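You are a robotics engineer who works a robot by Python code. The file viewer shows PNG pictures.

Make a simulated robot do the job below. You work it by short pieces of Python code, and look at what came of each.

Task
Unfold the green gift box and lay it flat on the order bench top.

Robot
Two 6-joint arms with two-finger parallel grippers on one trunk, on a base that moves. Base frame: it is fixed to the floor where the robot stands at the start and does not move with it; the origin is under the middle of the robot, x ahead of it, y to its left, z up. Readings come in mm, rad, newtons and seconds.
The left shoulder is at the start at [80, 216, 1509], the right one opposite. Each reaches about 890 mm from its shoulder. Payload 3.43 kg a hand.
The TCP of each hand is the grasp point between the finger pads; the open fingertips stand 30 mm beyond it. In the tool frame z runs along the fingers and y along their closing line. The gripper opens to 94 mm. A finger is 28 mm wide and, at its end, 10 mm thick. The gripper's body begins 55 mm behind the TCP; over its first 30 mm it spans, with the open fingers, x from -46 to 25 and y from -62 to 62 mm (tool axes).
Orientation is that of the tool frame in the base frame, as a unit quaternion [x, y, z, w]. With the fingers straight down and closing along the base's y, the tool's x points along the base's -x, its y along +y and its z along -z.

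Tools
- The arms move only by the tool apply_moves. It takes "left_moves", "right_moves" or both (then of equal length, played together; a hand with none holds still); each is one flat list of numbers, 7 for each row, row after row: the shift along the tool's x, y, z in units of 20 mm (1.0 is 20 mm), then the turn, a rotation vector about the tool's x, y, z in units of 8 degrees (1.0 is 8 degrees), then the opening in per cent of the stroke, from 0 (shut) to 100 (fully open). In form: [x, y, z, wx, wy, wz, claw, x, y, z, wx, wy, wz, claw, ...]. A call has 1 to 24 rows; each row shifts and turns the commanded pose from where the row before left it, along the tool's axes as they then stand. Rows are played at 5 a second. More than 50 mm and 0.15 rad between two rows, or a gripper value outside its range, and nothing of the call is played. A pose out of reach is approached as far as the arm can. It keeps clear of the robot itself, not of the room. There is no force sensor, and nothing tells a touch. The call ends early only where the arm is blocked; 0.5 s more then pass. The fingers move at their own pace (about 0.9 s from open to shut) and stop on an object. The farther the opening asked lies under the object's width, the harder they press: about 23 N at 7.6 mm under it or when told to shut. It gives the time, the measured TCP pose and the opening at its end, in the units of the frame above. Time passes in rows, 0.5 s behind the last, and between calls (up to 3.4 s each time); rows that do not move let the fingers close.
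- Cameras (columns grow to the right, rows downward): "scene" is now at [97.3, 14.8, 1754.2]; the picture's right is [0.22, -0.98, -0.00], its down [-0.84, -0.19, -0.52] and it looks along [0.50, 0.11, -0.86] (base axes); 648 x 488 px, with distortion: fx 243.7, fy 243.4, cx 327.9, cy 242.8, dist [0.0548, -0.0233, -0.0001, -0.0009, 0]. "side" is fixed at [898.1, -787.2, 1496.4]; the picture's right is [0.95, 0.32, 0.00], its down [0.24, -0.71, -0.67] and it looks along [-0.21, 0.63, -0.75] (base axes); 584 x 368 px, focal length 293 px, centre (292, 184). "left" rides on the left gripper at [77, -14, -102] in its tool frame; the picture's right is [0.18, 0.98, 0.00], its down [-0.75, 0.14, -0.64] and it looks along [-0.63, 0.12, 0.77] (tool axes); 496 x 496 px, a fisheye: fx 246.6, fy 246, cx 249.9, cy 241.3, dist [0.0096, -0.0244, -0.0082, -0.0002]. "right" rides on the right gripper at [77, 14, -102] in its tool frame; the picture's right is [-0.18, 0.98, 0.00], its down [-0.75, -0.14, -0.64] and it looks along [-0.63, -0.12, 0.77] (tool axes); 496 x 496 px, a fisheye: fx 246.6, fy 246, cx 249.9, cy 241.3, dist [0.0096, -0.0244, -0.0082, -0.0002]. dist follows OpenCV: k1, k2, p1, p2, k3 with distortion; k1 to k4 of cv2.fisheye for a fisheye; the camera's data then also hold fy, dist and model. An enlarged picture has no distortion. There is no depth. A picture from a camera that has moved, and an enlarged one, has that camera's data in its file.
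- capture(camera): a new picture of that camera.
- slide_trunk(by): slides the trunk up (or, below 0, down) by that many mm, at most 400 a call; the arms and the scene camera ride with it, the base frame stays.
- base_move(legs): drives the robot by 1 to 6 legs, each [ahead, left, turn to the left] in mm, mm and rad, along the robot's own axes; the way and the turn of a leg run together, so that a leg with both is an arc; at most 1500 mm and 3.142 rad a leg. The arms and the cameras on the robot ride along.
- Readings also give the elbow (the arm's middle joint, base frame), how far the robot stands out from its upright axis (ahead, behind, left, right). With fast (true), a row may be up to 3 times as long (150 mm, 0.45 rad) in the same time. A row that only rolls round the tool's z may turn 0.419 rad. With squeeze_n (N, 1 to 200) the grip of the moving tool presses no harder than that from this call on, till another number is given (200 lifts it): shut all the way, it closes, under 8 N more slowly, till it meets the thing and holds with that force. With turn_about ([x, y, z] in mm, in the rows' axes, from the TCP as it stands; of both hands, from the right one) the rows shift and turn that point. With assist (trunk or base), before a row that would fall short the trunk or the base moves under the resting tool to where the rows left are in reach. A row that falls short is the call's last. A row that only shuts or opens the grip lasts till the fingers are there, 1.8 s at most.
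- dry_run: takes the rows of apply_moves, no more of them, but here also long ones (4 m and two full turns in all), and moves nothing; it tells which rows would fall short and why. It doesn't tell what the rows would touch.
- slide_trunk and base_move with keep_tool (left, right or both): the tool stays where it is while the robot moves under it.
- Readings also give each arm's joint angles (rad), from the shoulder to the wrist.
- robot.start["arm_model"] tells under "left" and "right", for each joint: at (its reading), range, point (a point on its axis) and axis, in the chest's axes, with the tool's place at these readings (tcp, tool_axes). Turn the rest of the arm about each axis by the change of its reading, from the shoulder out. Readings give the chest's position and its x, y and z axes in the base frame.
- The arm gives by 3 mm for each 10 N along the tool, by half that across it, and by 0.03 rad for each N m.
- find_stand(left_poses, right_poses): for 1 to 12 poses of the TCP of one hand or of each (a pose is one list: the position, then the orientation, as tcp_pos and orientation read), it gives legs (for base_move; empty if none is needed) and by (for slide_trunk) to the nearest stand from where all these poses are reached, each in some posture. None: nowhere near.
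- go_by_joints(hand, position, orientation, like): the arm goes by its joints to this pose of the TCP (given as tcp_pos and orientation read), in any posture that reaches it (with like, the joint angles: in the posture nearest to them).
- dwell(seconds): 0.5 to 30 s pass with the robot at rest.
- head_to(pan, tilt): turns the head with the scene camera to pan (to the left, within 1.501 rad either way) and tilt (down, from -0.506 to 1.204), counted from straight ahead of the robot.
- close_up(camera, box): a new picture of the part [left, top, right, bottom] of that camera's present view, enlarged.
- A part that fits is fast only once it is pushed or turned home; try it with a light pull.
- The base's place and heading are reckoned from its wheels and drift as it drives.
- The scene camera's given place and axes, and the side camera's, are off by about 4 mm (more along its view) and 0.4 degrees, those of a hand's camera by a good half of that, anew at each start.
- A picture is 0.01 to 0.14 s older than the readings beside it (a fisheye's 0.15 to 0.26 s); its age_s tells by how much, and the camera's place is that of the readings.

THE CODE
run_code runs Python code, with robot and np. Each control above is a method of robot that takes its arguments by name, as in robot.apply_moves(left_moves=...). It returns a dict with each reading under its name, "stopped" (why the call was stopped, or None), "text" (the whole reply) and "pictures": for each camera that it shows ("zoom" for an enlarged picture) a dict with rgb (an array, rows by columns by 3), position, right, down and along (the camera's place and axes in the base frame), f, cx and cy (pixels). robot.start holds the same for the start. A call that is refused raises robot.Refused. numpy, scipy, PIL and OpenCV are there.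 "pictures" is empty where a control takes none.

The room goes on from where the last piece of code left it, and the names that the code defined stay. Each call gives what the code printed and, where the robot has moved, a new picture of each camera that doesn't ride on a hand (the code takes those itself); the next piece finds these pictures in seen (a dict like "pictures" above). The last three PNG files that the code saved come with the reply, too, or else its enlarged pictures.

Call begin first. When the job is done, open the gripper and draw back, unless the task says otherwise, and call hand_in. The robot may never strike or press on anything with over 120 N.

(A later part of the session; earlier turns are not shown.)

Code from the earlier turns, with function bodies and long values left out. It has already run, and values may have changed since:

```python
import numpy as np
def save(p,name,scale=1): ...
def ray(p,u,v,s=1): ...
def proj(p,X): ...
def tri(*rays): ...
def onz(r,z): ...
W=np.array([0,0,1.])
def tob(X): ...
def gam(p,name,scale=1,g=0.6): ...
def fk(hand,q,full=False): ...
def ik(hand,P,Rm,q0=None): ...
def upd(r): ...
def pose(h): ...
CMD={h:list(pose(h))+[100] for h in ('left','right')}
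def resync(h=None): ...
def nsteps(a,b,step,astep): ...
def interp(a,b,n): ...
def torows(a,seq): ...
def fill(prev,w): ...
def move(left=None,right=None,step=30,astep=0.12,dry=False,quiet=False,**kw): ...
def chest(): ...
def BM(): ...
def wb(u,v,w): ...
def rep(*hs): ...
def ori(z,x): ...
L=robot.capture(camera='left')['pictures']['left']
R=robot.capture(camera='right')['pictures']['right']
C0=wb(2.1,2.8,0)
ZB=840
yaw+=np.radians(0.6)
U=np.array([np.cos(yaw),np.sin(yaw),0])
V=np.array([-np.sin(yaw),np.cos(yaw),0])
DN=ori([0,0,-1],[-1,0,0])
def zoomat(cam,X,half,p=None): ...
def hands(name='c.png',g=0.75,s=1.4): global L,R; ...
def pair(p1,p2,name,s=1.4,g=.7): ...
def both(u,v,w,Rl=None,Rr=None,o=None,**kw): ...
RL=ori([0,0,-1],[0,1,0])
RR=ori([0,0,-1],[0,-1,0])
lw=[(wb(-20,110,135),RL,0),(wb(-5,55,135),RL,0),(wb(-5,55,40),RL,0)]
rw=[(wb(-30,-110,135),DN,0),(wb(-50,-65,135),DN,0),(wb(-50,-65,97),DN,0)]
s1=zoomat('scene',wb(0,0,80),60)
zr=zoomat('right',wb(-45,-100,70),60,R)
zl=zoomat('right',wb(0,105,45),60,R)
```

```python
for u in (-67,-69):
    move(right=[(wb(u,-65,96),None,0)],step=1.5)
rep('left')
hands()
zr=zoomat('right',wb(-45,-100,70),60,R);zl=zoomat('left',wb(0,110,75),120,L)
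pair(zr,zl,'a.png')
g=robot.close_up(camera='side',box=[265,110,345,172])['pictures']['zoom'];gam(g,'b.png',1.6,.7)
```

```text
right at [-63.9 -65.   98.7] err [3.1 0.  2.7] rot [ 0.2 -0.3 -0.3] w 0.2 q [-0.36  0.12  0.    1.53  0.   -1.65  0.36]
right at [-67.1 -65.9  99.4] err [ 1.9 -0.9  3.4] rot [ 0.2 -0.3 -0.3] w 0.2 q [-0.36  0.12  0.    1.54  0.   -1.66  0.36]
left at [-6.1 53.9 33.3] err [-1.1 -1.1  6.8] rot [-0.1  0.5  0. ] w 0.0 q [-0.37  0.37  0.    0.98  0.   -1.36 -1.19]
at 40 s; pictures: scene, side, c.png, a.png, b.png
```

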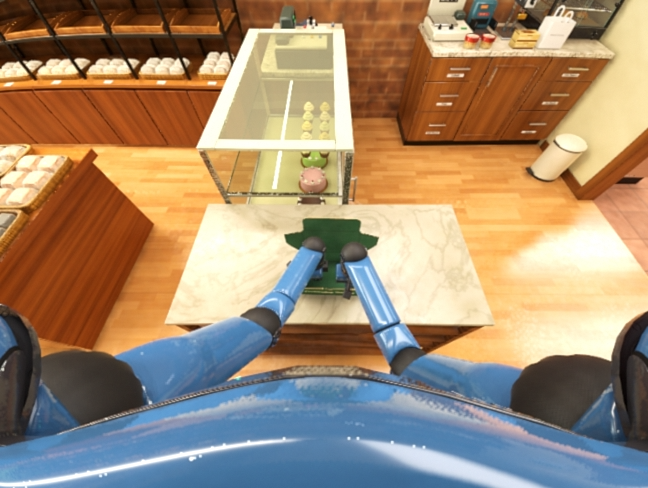

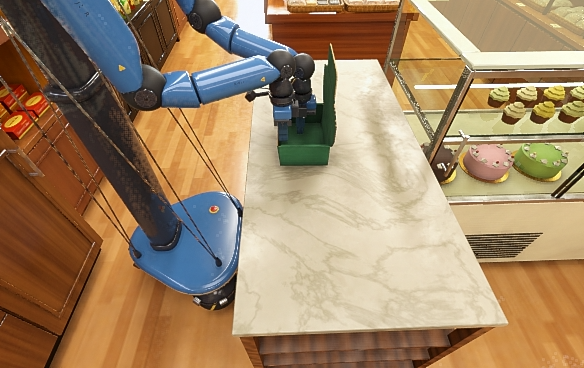

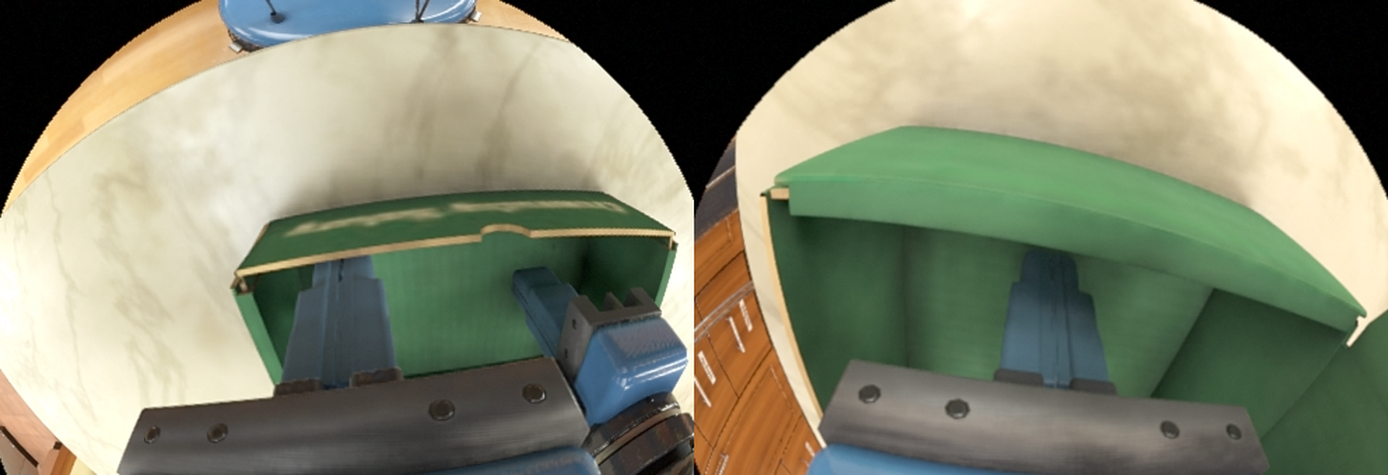

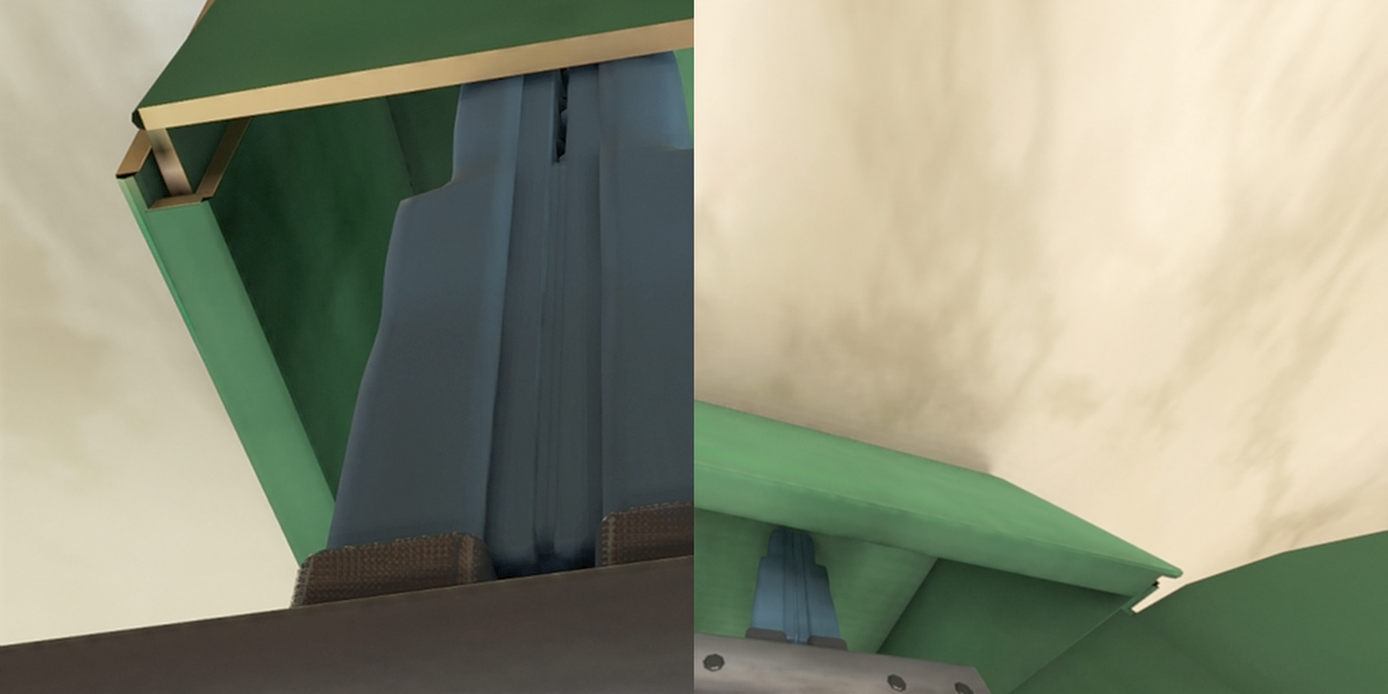

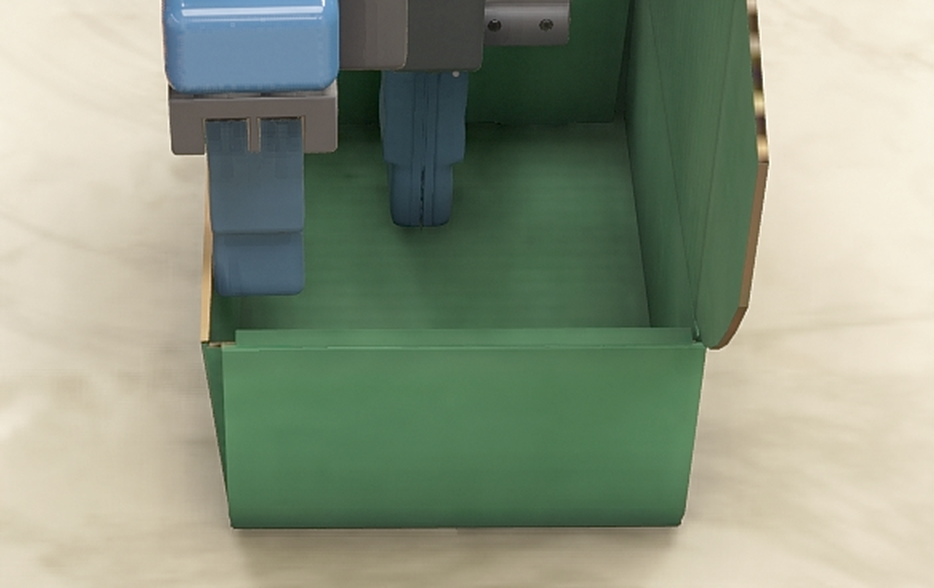

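```python
move(right=[(wb(-50,-65,98),None,0)],step=4)
g1=robot.close_up(camera='side',box=[265,110,345,172])['pictures']['zoom']
move(left=[(wb(-10,55,135),None,0),(wb(-30,110,135),DN,35)],right=[(wb(-50,-65,135),None,0),(wb(-30,-110,135),DN,35)])
hands()
zl=zoomat('left',wb(-30,100,70),80,L);zr=zoomat('right',wb(-30,-100,70),80,R)
pair(zr,zl,'a.png',1.5)
gam(g1,'b.png',1.5)
```

```text
right at [-48.8 -65.5  98.3] err [ 1.2 -0.5  0.3] rot [ 0.2  0.2 -0.3] w 0.2 q [-0.35  0.17  0.    1.47  0.   -1.65  0.34]
left at [-30.  110.3 133.2] err [-0.   0.3 -1.8] rot [0.1 0.3 0.2] w 33.2 q [-0.27  0.19  0.    1.56  0.   -1.75  0.28]
right at [ -29.4 -110.3  135.8] err [ 0.6 -0.3  0.8] rot [ 0.2  0.3 -0.3] w 32.9 q [-0.23  0.18  0.    1.57  0.   -1.76  0.23]
at 47 s; pictures: scene, side, c.png, a.png, b.png
```

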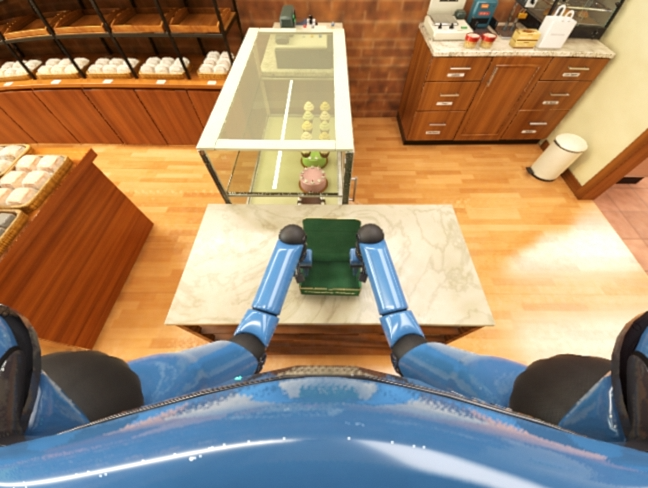

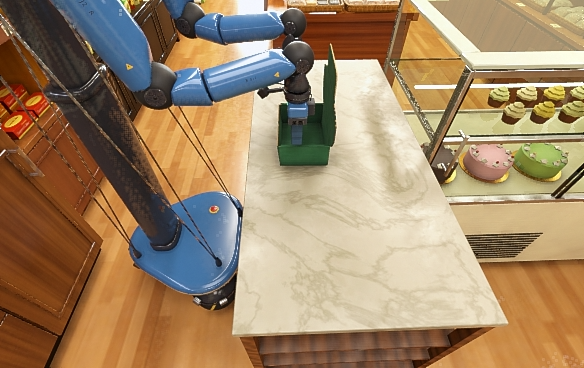

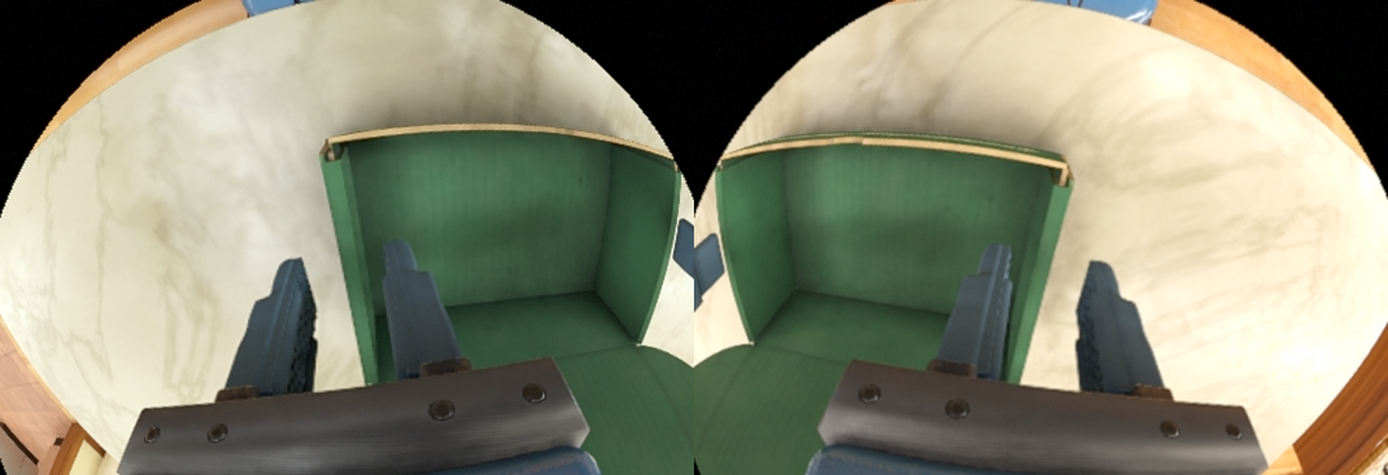

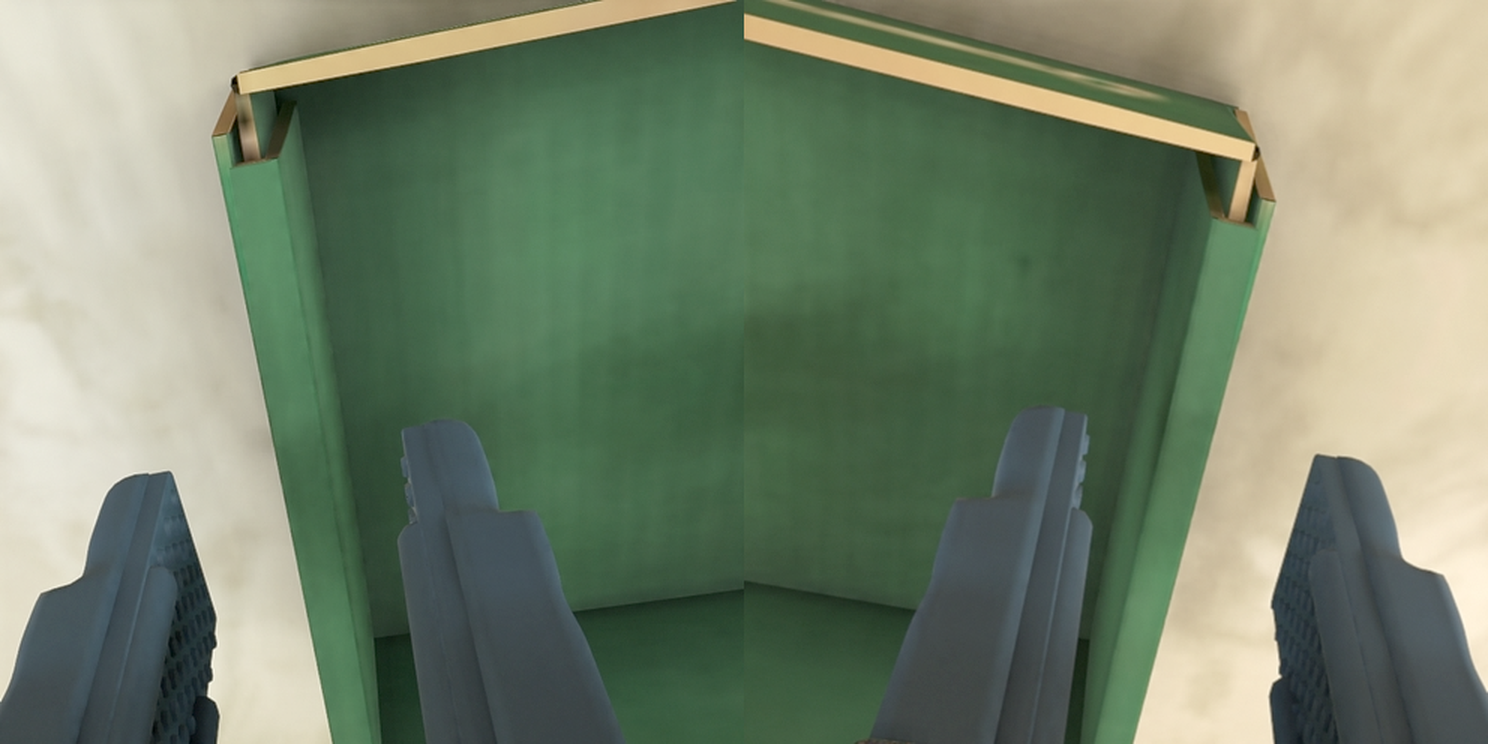

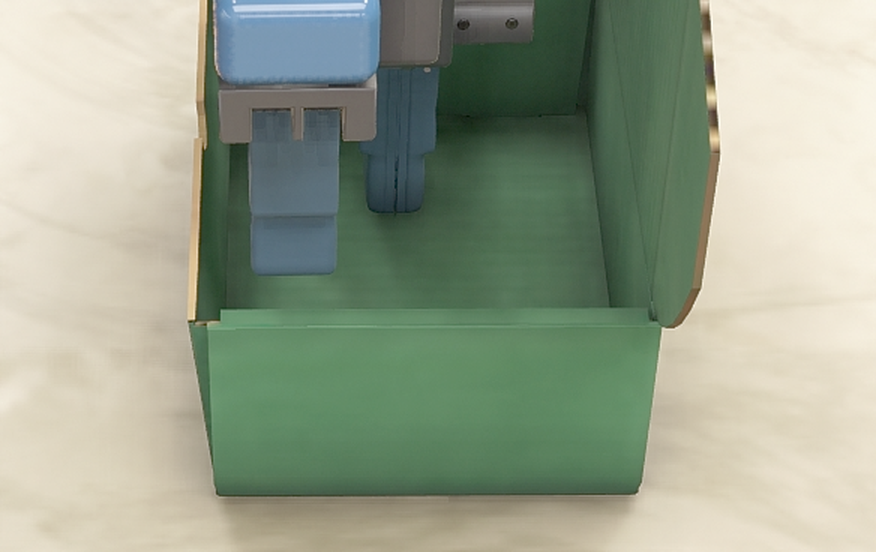

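```python
pts={}
for n,z_,p_ in [('FR',zr,(213,135)),('R2',zr,(330,740)),('FL',zl,(1275-744,202)),('L2',zl,(1133-744,740)),('sR',zr,(278,160)),('sL',zl,(1212-744,218))]:
    pts[n]=tob(onz(ray(z_,*p_,1.5),ZB+79));print(n,pts[n])
print(np.degrees(np.arctan2(*(pts['R2']-pts['FR'])[[1,0]])),np.degrees(np.arctan2(*(pts['L2']-pts['FL'])[[1,0]])),np.degrees(np.arctan2(pts['FR'][0]-pts['FL'][0],230)))
```

```text
FR [ -82.5 -113.8   79. ]
R2 [  38.6 -117.5   79. ]
FL [-73.2 115.8  79. ]
L2 [ 40.9 111.9  79. ]
sR [ -77.5 -105.1   79. ]
sL [-69.2 106.9  79. ]
-1.7500285335082453 -1.9576387386733167 -2.315481023449744
at 47 s; pictures: none, as the robot has not moved
```

```python
def reframe(du,dv,dyaw):
    global C0,yaw,U,V,DN,RL,RR
    C0=wb(du,dv,0);yaw+=np.radians(dyaw)
    U=np.array([np.cos(yaw),np.sin(yaw),0]);V=np.array([-np.sin(yaw),np.cos(yaw),0])
    DN=ori([0,0,-1],[-1,0,0]);RL=ori([0,0,-1],[0,1,0]);RR=ori([0,0,-1],[0,-1,0])
reframe(-3.4,-1.6,-2.0)
def tilt(s,al):
    al=np.radians(al);return ori([0,-s*np.sin(al),-np.cos(al)],[-1,0,0])
def roll(s,al,o=0,u=0,O=(115,72),dv=0,dw=0):
    a=np.radians(al);g=10+1.5*np.cos(a)+(77.5-O[1])*np.sin(a)
    n=np.array([np.cos(a),-np.sin(a)]);up=np.array([np.sin(a),np.cos(a)])
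    p=np.array(O)-n*g/2+29*up
    return (wb(u,s*(p[0]+dv),p[1]+dw),tilt(s,al),o)
CMD['left'][0]=CMD['left'][0]-0.5*W;CMD['right'][0]=CMD['right'][0]+0.7*W+0.6*U
move(left=[roll(1,0,30,dw=25),roll(1,0,30)],right=[roll(-1,0,30,dw=25),roll(-1,0,30)])
move(left=[roll(1,a_) for a_ in range(0,91,10)],right=[roll(-1,a_) for a_ in range(0,91,10)],dry=True)
move(left=[roll(1,0,0)],right=[roll(-1,0,0)],squeeze_n=22)
upd(robot.dwell(seconds=0.6));rep()
def look(name='a.png',X=(-35,108,75),half=85):
    hands()
    global zl,zr
    zl=zoomat('left',wb(X[0],X[1],X[2]),half,L);zr=zoomat('right',wb(X[0],-X[1],X[2]),half,R)
    pair(zr,zl,name,1.4)
look()
```

```text
left at [  1.4 108.6 100.5] err [ 1.4 -0.6 -0.5] rot [0.2 0.2 0.3] w 28.0 q [-0.26  0.27  0.    1.34 -0.   -1.62  0.24]
right at [  -0.2 -110.   100.9] err [-0.2 -0.7 -0.1] rot [0.1 0.3 0.2] w 28.1 q [-0.22  0.25  0.    1.38  0.   -1.63  0.24]
left 19 rows worst 44.1 qend [ 0.28  0.56  0.    0.22  1.33 -1.63 -0.82] maxjump 0.32
right 19 rows worst 39.2 qend [ 0.33  0.55  0.    0.22  1.33 -1.64 -0.83] maxjump 0.32
left at [  1.  109.2 100.7] err [ 1.  -0.1 -0.3] rot [0.2 0.3 0. ] w 8.8 q [-0.26  0.27  0.    1.34 -0.   -1.62  0.24]
right at [  -0.4 -110.4  100.8] err [-0.4 -1.2 -0.2] rot [-0.1  0.4 -0.2] w 8.7 q [-0.22  0.25  0.    1.37  0.   -1.63  0.25]
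left at [  1.  109.1 100.7] err [ 1.  -0.2 -0.3] rot [0.2 0.3 0. ] w 8.8 q [-0.26  0.27  0.    1.34 -0.   -1.62  0.24]
right at [  -0.4 -110.3  100.8] err [-0.4 -1.1 -0.2] rot [-0.1  0.4 -0.1] w 8.7 q [-0.22  0.25  0.    1.37  0.   -1.63  0.25]
at 50 s; pictures: scene, side, c.png, a.png
```

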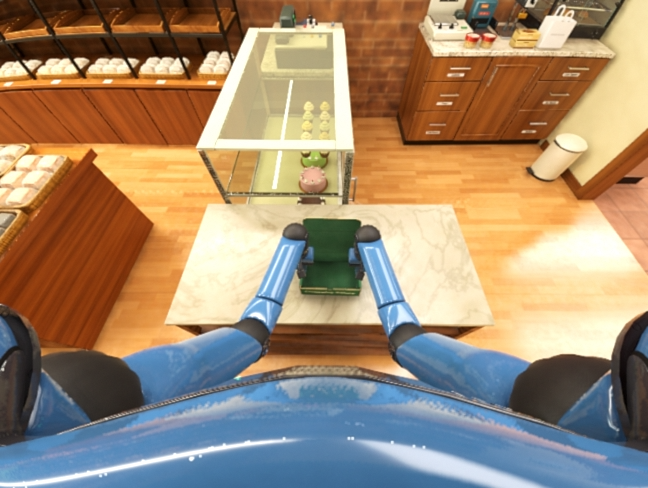

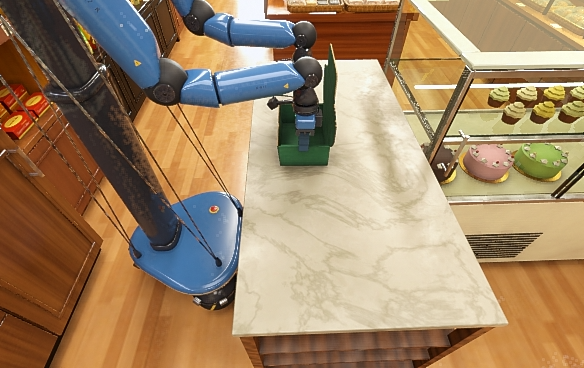

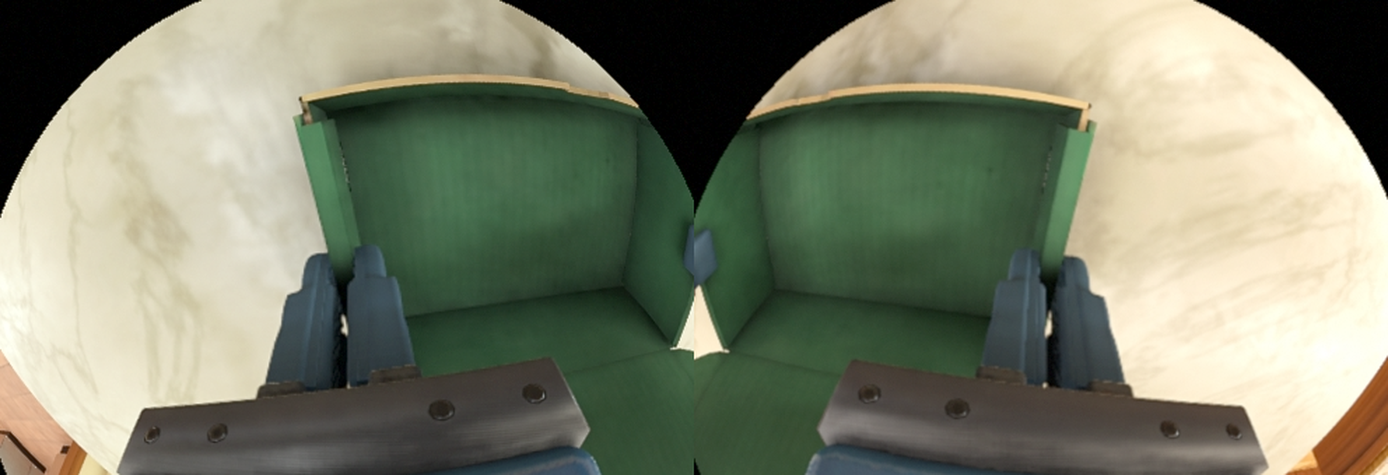

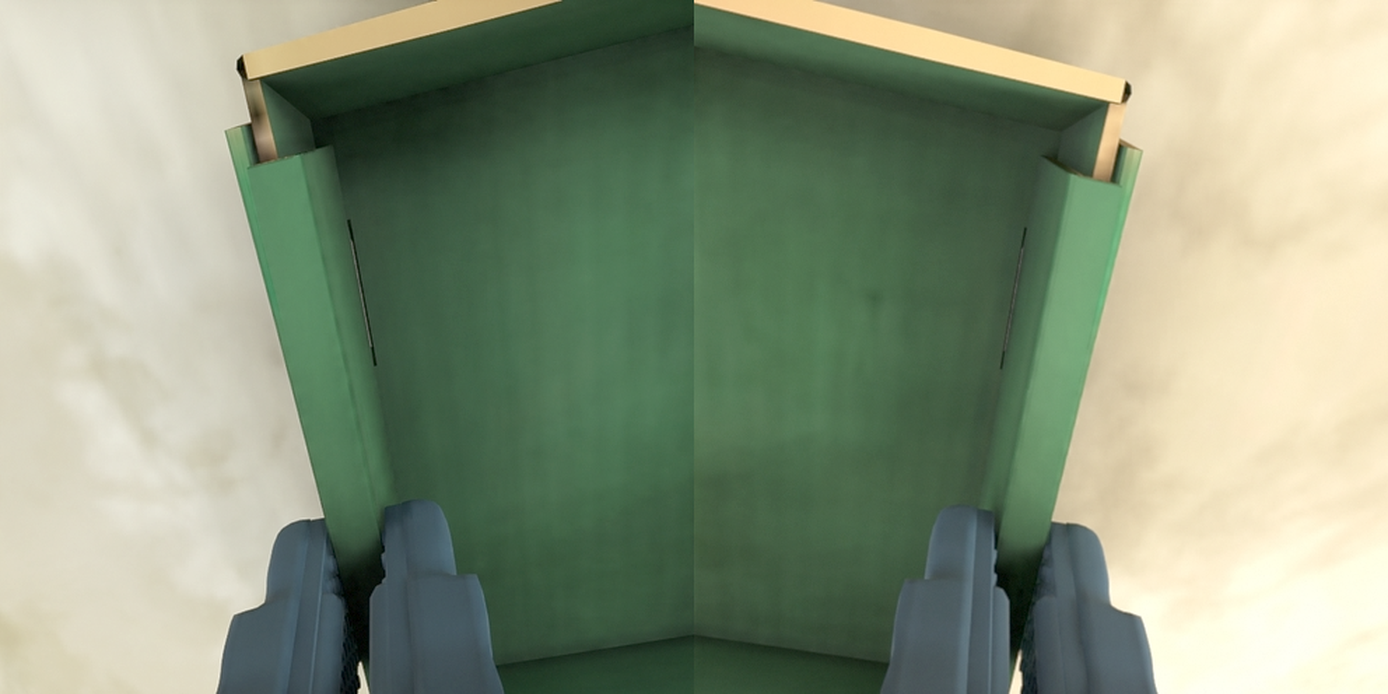

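```python
for a_ in (5,10,16):
    move(left=[roll(1,a_)],right=[roll(-1,a_)],astep=0.03)
look()
```

```text
left at [  0.5 112.9 102.1] err [0.5 1.4 0.7] rot [ 0.5  0.4 -0.1] w 8.8 q [-0.22  0.26  0.    1.36  0.08 -1.61  0.19]
right at [  -0.3 -112.5  101. ] err [-0.3 -0.9 -0.4] rot [-0.7  0.5  0.1] w 9.1 q [-0.18  0.23  0.    1.39  0.08 -1.62  0.21]
left at [  0.2 115.3 101. ] err [ 0.2  1.4 -0.6] rot [0.4 0.4 0.1] w 9.5 q [-0.17  0.26  0.    1.36  0.16 -1.6   0.15]
right at [  -0.2 -114.2  100.9] err [-0.2 -0.3 -0.7] rot [-0.5  0.6  0. ] w 9.7 q [-0.13  0.23  0.    1.4   0.16 -1.61  0.17]
left at [  0.5 119.3 101.6] err [ 0.5  2.5 -0.1] rot [ 0.7  0.3 -0.1] w 10.1 q [-0.12  0.25  0.    1.36  0.27 -1.58  0.1 ]
right at [   0.2 -117.1  101.2] err [ 0.2 -0.3 -0.5] rot [-0.3  0.4  0.2] w 10.7 q [-0.08  0.22  0.    1.4   0.27 -1.59  0.11]
at 53 s; pictures: scene, side, c.png, a.png
```

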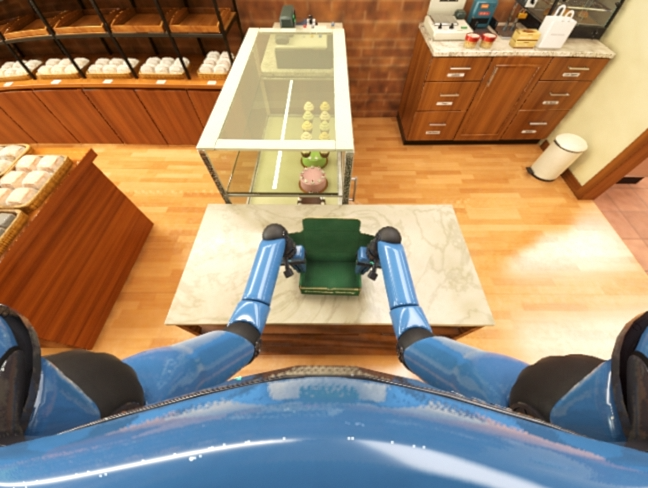

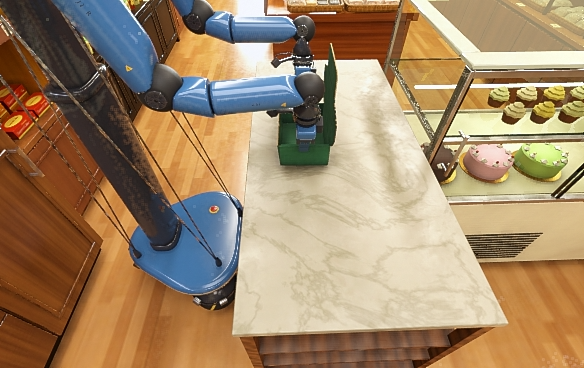

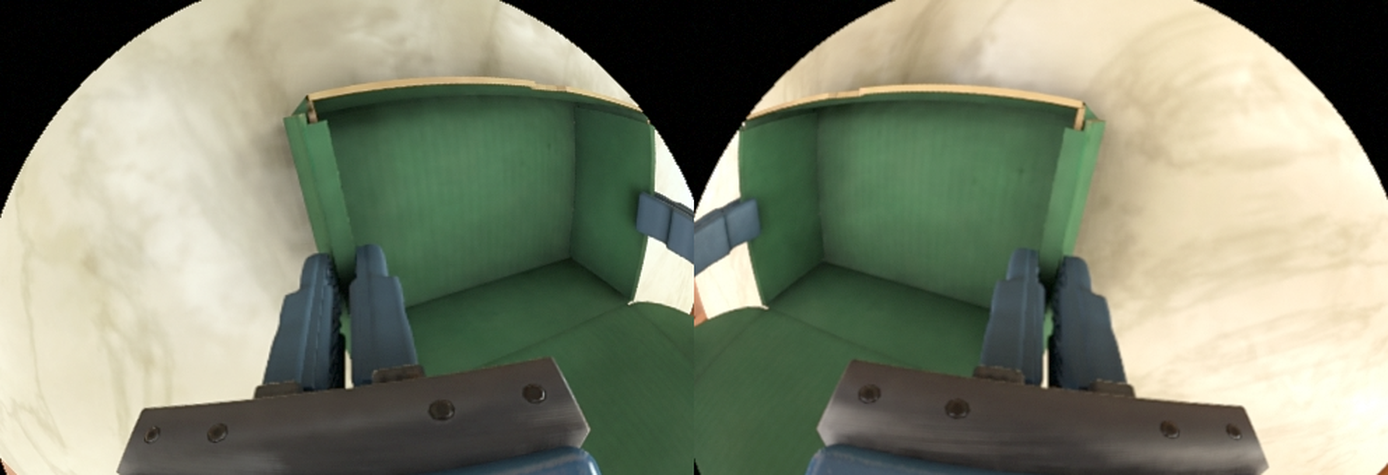

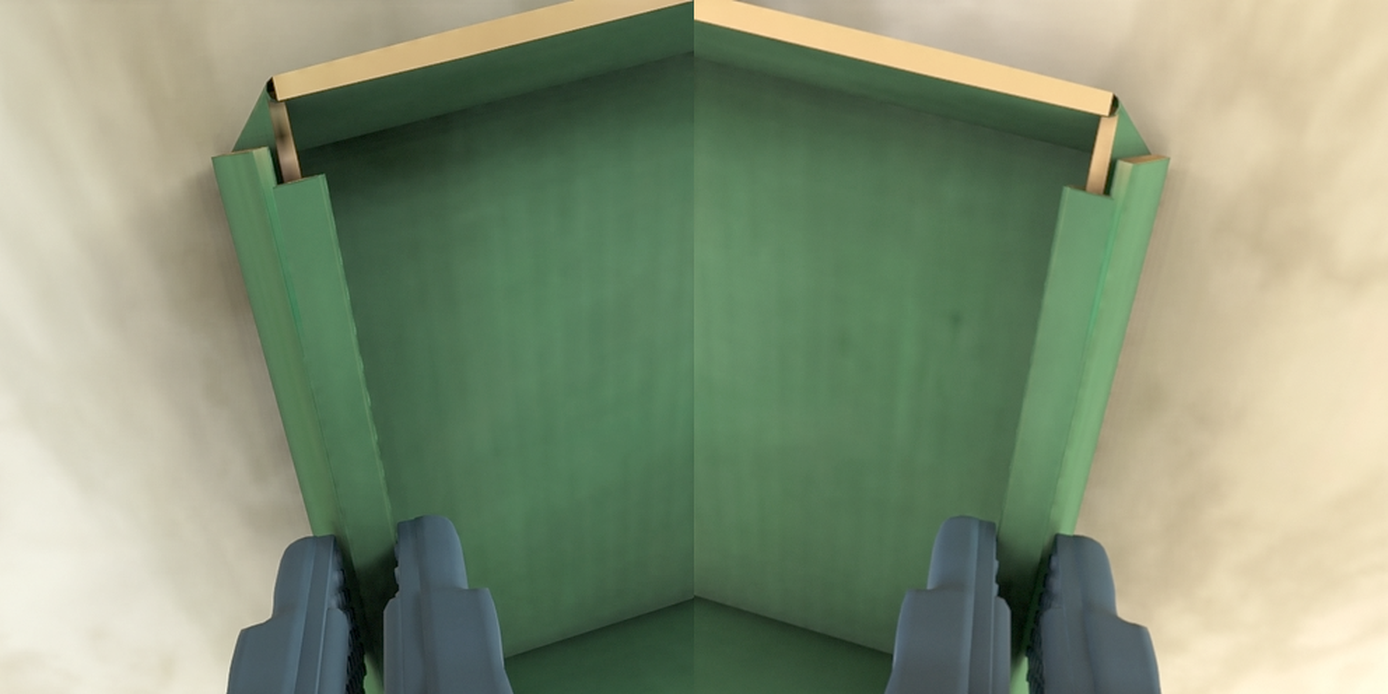

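```python
def feet(name='b.png',half=45):
    a1=zoomat('left',wb(0,-103,8),half,L);a2=zoomat('right',wb(0,103,8),half,R)
    pair(a1,a2,name,1.4,.55)
for a_ in (22,28):
    move(left=[roll(1,a_,dv=1.5)],right=[roll(-1,a_,dv=1.5)],astep=0.03)
look();feet()
```

```text
left at [ -0.5 121.  101.1] err [-0.5 -0.1 -0.3] rot [ 0.1  0.4 -0.2] w 10.6 q [-0.06  0.24  0.    1.34  0.38 -1.57  0.04]
right at [   0.5 -122.2   99.6] err [ 0.5 -1.  -1.8] rot [ 0.   0.5 -0.1] w 11.2 q [-0.02  0.21  0.    1.38  0.38 -1.58  0.05]
left at [ -1.2 123.1 101.6] err [-1.2 -0.8  0.7] rot [0.1 0.4 0. ] w 10.6 q [-0.01  0.25  0.    1.3   0.48 -1.56 -0.02]
right at [   0.9 -124.4  100.4] err [ 0.9 -0.4 -0.5] rot [-0.3  0.5  0.1] w 11.6 q [ 0.03  0.22  0.    1.34  0.48 -1.57 -0.  ]
at 55 s; pictures: scene, side, c.png, a.png, b.png
```

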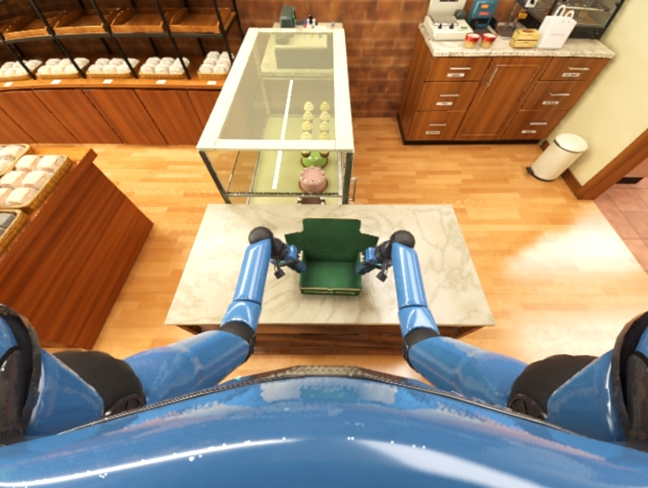

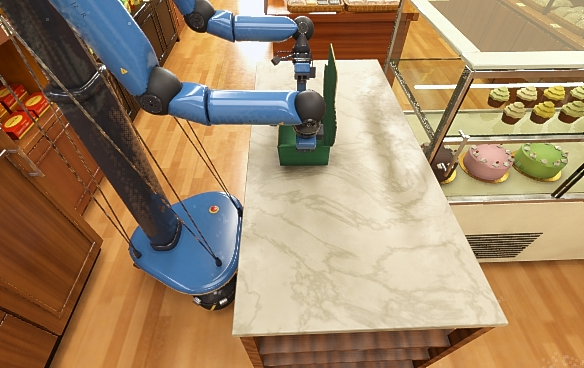

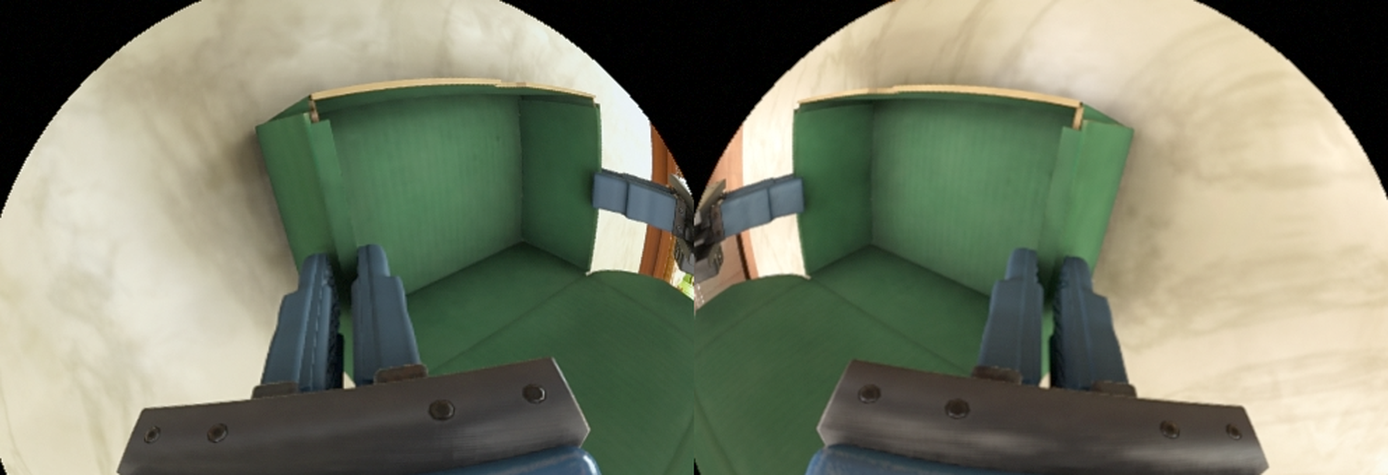

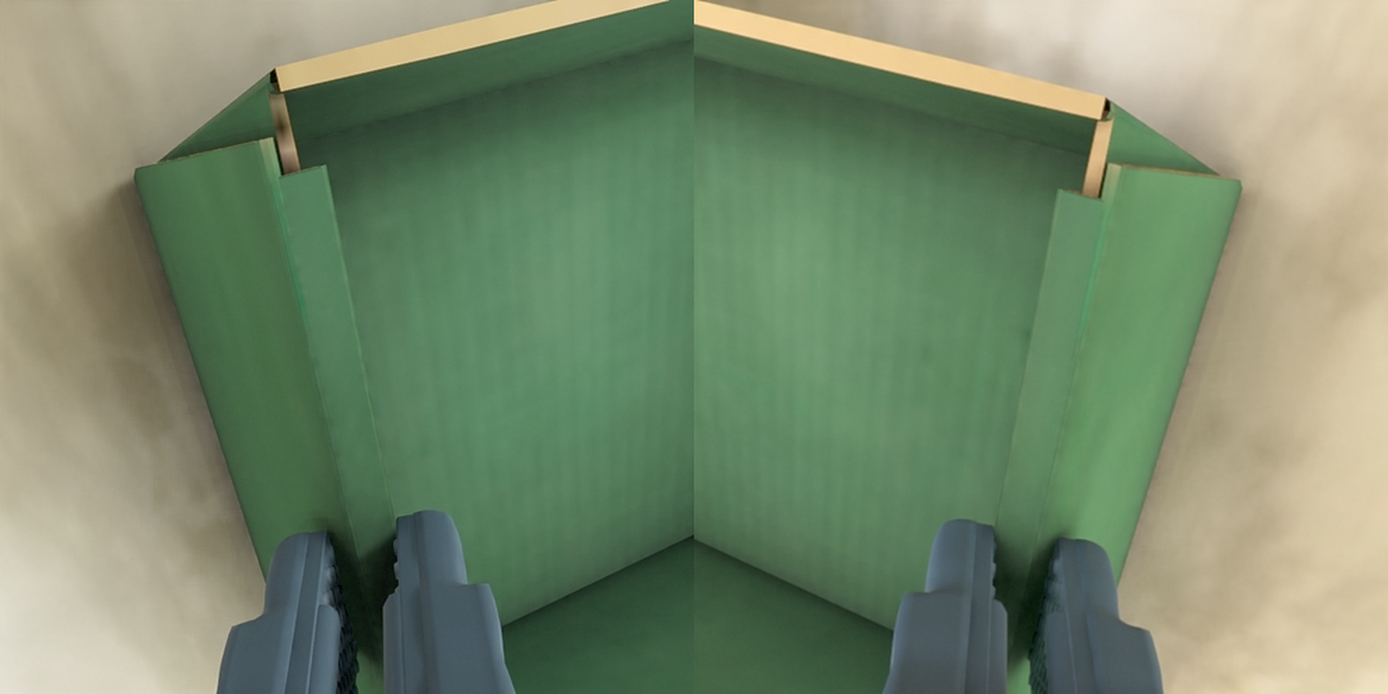

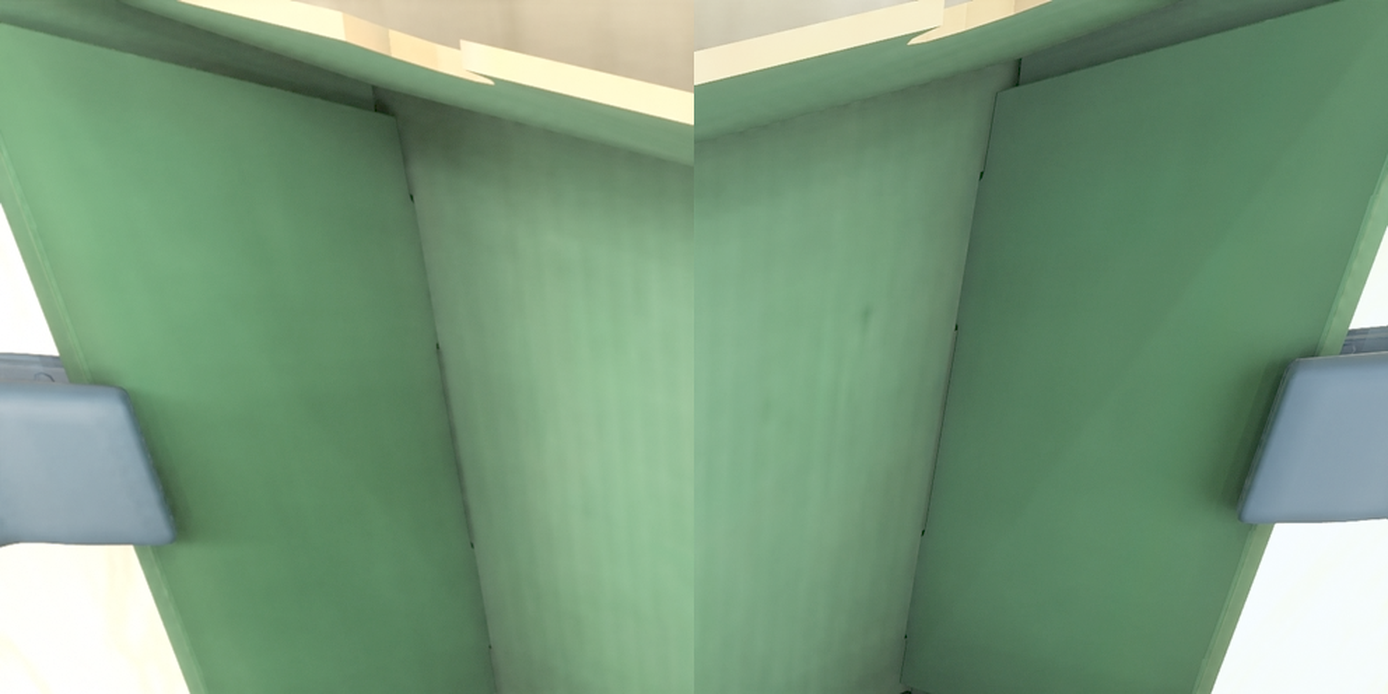

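```python
for dv in (3.5,5.5,7.5,9.5):
    move(left=[roll(1,28,dv=dv)],right=[roll(-1,28,dv=dv)],step=1)
look();feet()
```

```text
left at [ -0.9 123.5 101.7] err [-0.9 -2.5  0.8] rot [-0.1  0.3  0. ] w 10.6 q [-0.01  0.25  0.    1.3   0.49 -1.56 -0.02]
right at [   0.9 -124.5   99.9] err [ 0.9  1.5 -1. ] rot [-0.1  0.6  0.2] w 11.6 q [ 0.03  0.22  0.    1.34  0.49 -1.57 -0.01]
left at [ -1.2 123.6 101.3] err [-1.2 -4.4  0.4] rot [-0.6  0.3 -0. ] w 10.6 q [-0.    0.25  0.    1.3   0.5  -1.56 -0.03]
right at [   0.2 -123.2   99.3] err [ 0.2  4.8 -1.6] rot [0.5 0.4 0.1] w 11.6 q [ 0.04  0.22  0.    1.34  0.5  -1.57 -0.02]
left at [ -1.4 124.5 100.8] err [-1.4 -5.5 -0.1] rot [-1.1  0.3 -0.3] w 10.6 q [-0.    0.24  0.    1.3   0.51 -1.56 -0.04]
right at [  -0.3 -123.6   99. ] err [-0.3  6.4 -1.9] rot [1.1 0.5 0.1] w 11.7 q [ 0.04  0.22  0.    1.34  0.51 -1.57 -0.02]
left at [ -1.6 124.7 101. ] err [-1.6 -7.3  0.1] rot [-1.1  0.3 -0.1] w 10.6 q [ 0.    0.24  0.    1.3   0.51 -1.56 -0.04]
right at [   0.  -125.3   98.9] err [ 0.   6.7 -2. ] rot [1.3 0.5 0.1] w 11.7 q [ 0.04  0.22  0.    1.33  0.51 -1.57 -0.02]
at 58 s; pictures: scene, side, c.png, a.png, b.png
```

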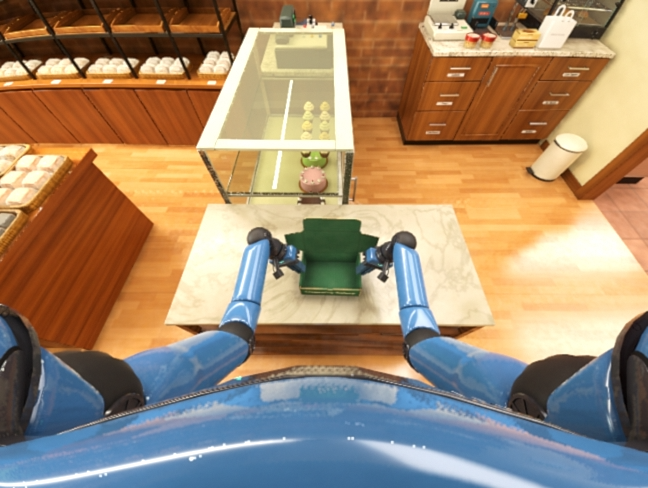

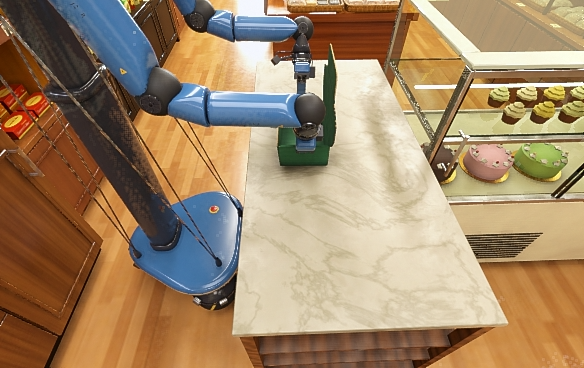

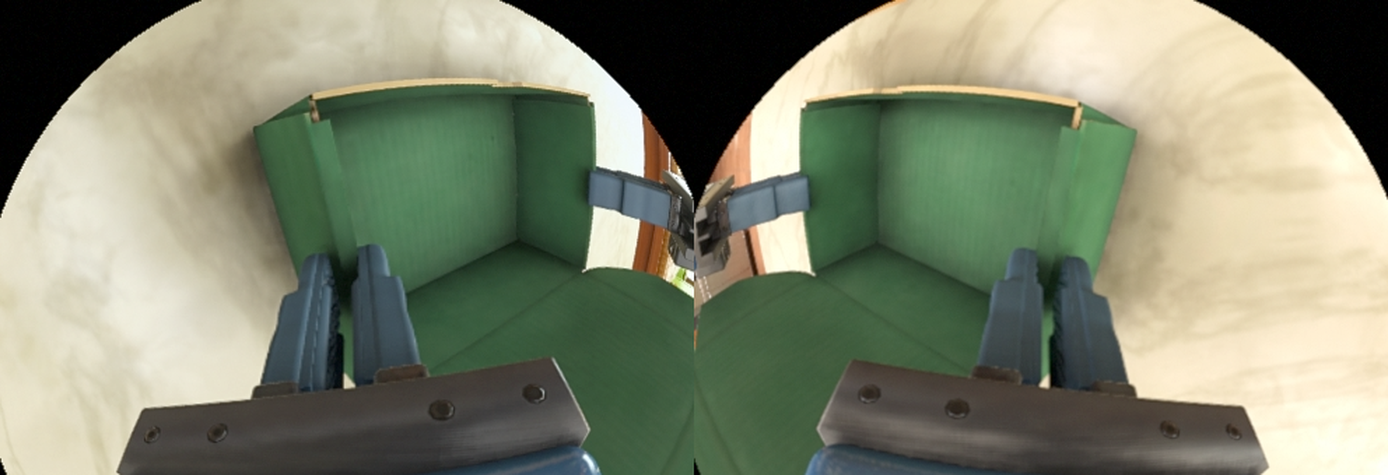

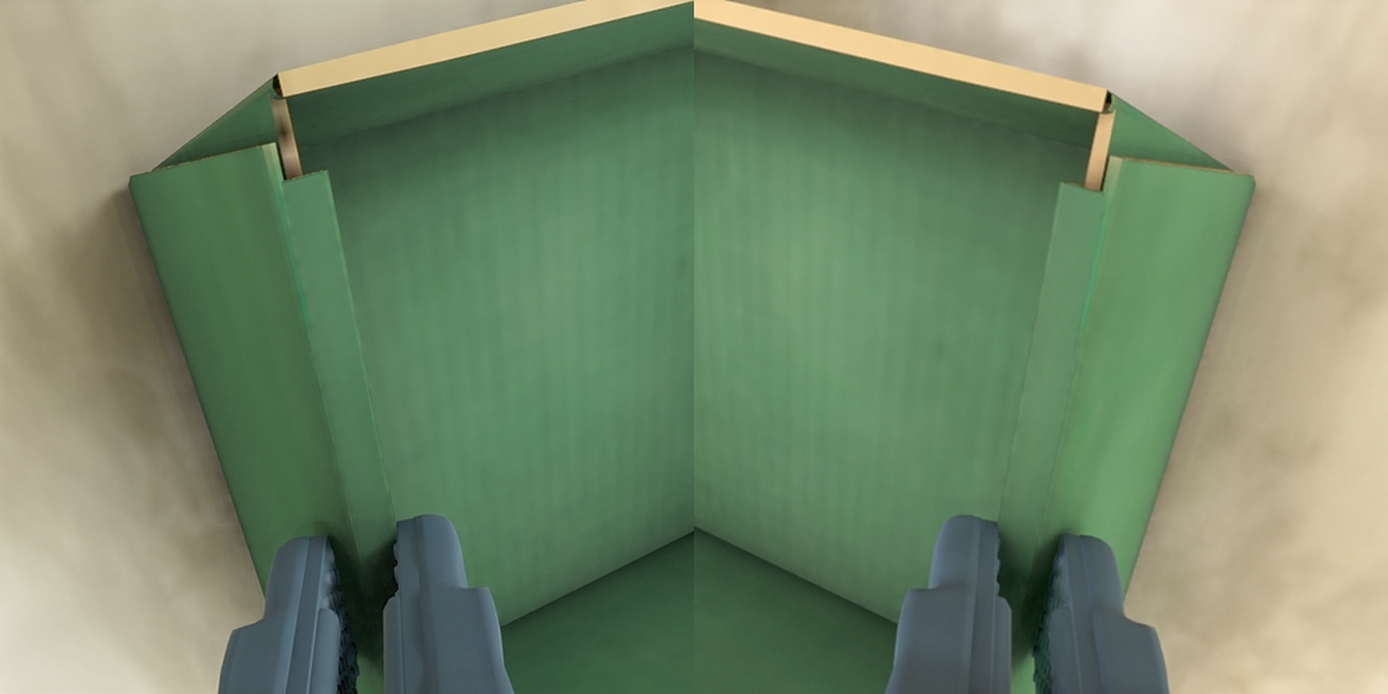

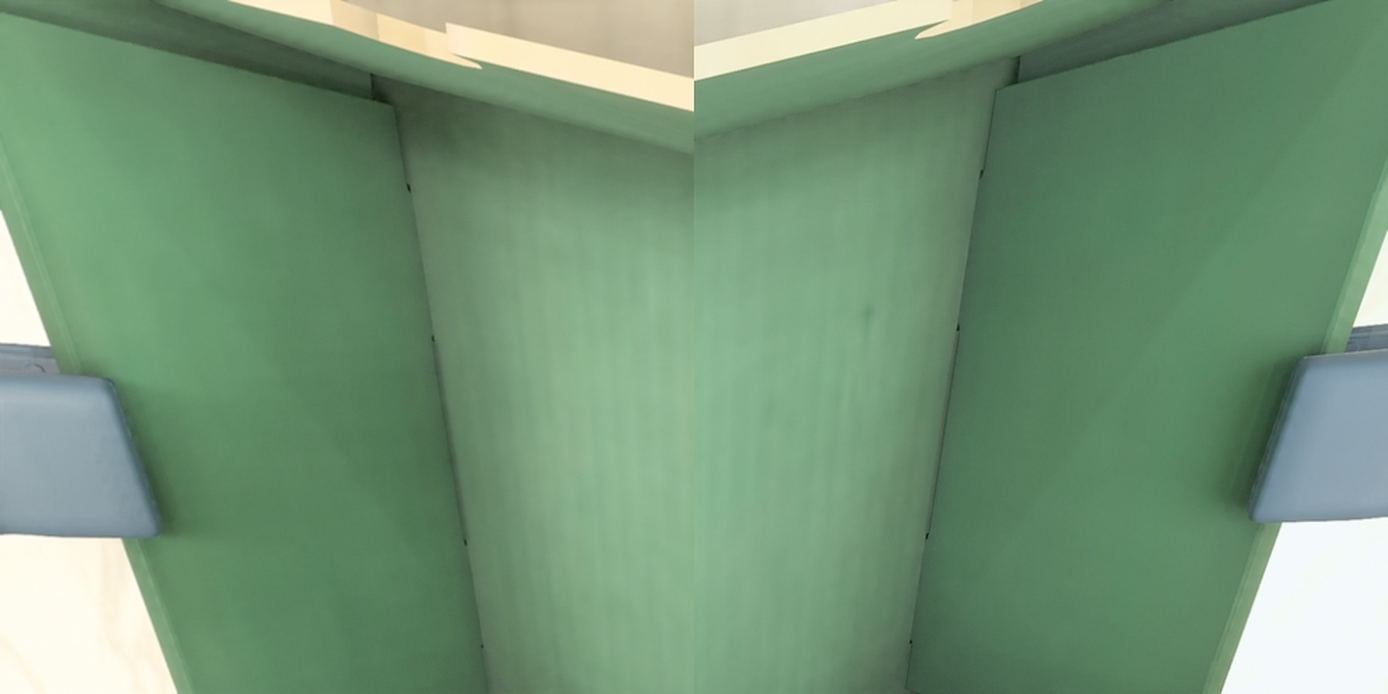

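```python
move(left=[roll(1,28,dv=1.5)],right=[roll(-1,28,dv=1.5)],step=2)
move(left=[roll(1,28,35,dv=1.5)],right=[roll(-1,28,35,dv=1.5)])
move(left=[roll(1,10,35,dv=3,dw=5),(wb(-30,112,135),DN,35)],right=[roll(-1,10,35,dv=3,dw=5),(wb(-30,-112,135),DN,35)])
look(X=(-30,100,70),half=80)
```

```text
left at [ -0.7 124.6 100.7] err [-0.7  0.6 -0.2] rot [-0.1  0.4 -0.1] w 10.6 q [-0.01  0.25  0.    1.3   0.49 -1.56 -0.02]
right at [   0.7 -123.8  100. ] err [ 0.7  0.1 -0.9] rot [0.  0.5 0. ] w 11.5 q [ 0.03  0.22  0.    1.34  0.49 -1.57 -0.01]
left at [ -0.3 124.6 100.2] err [-0.3  0.7 -0.7] rot [-0.1  0.4 -0.1] w 32.6 q [-0.01  0.25  0.    1.3   0.49 -1.56 -0.02]
right at [   0.3 -125.1   99.1] err [ 0.3 -1.1 -1.8] rot [0.  0.5 0. ] w 33.7 q [ 0.03  0.22  0.    1.34  0.49 -1.57 -0.01]
left at [-29.2 112.9 134.6] err [ 0.8  0.9 -0.4] rot [0.2 0.2 0.2] w 32.6 q [-0.27  0.18  0.    1.57 -0.   -1.76  0.24]
right at [ -27.9 -111.3  133.3] err [ 2.1  0.7 -1.7] rot [-0.1  0.2 -0.3] w 33.7 q [-0.23  0.16  0.    1.6   0.   -1.76  0.26]
at 62 s; pictures: scene, side, c.png, a.png
```

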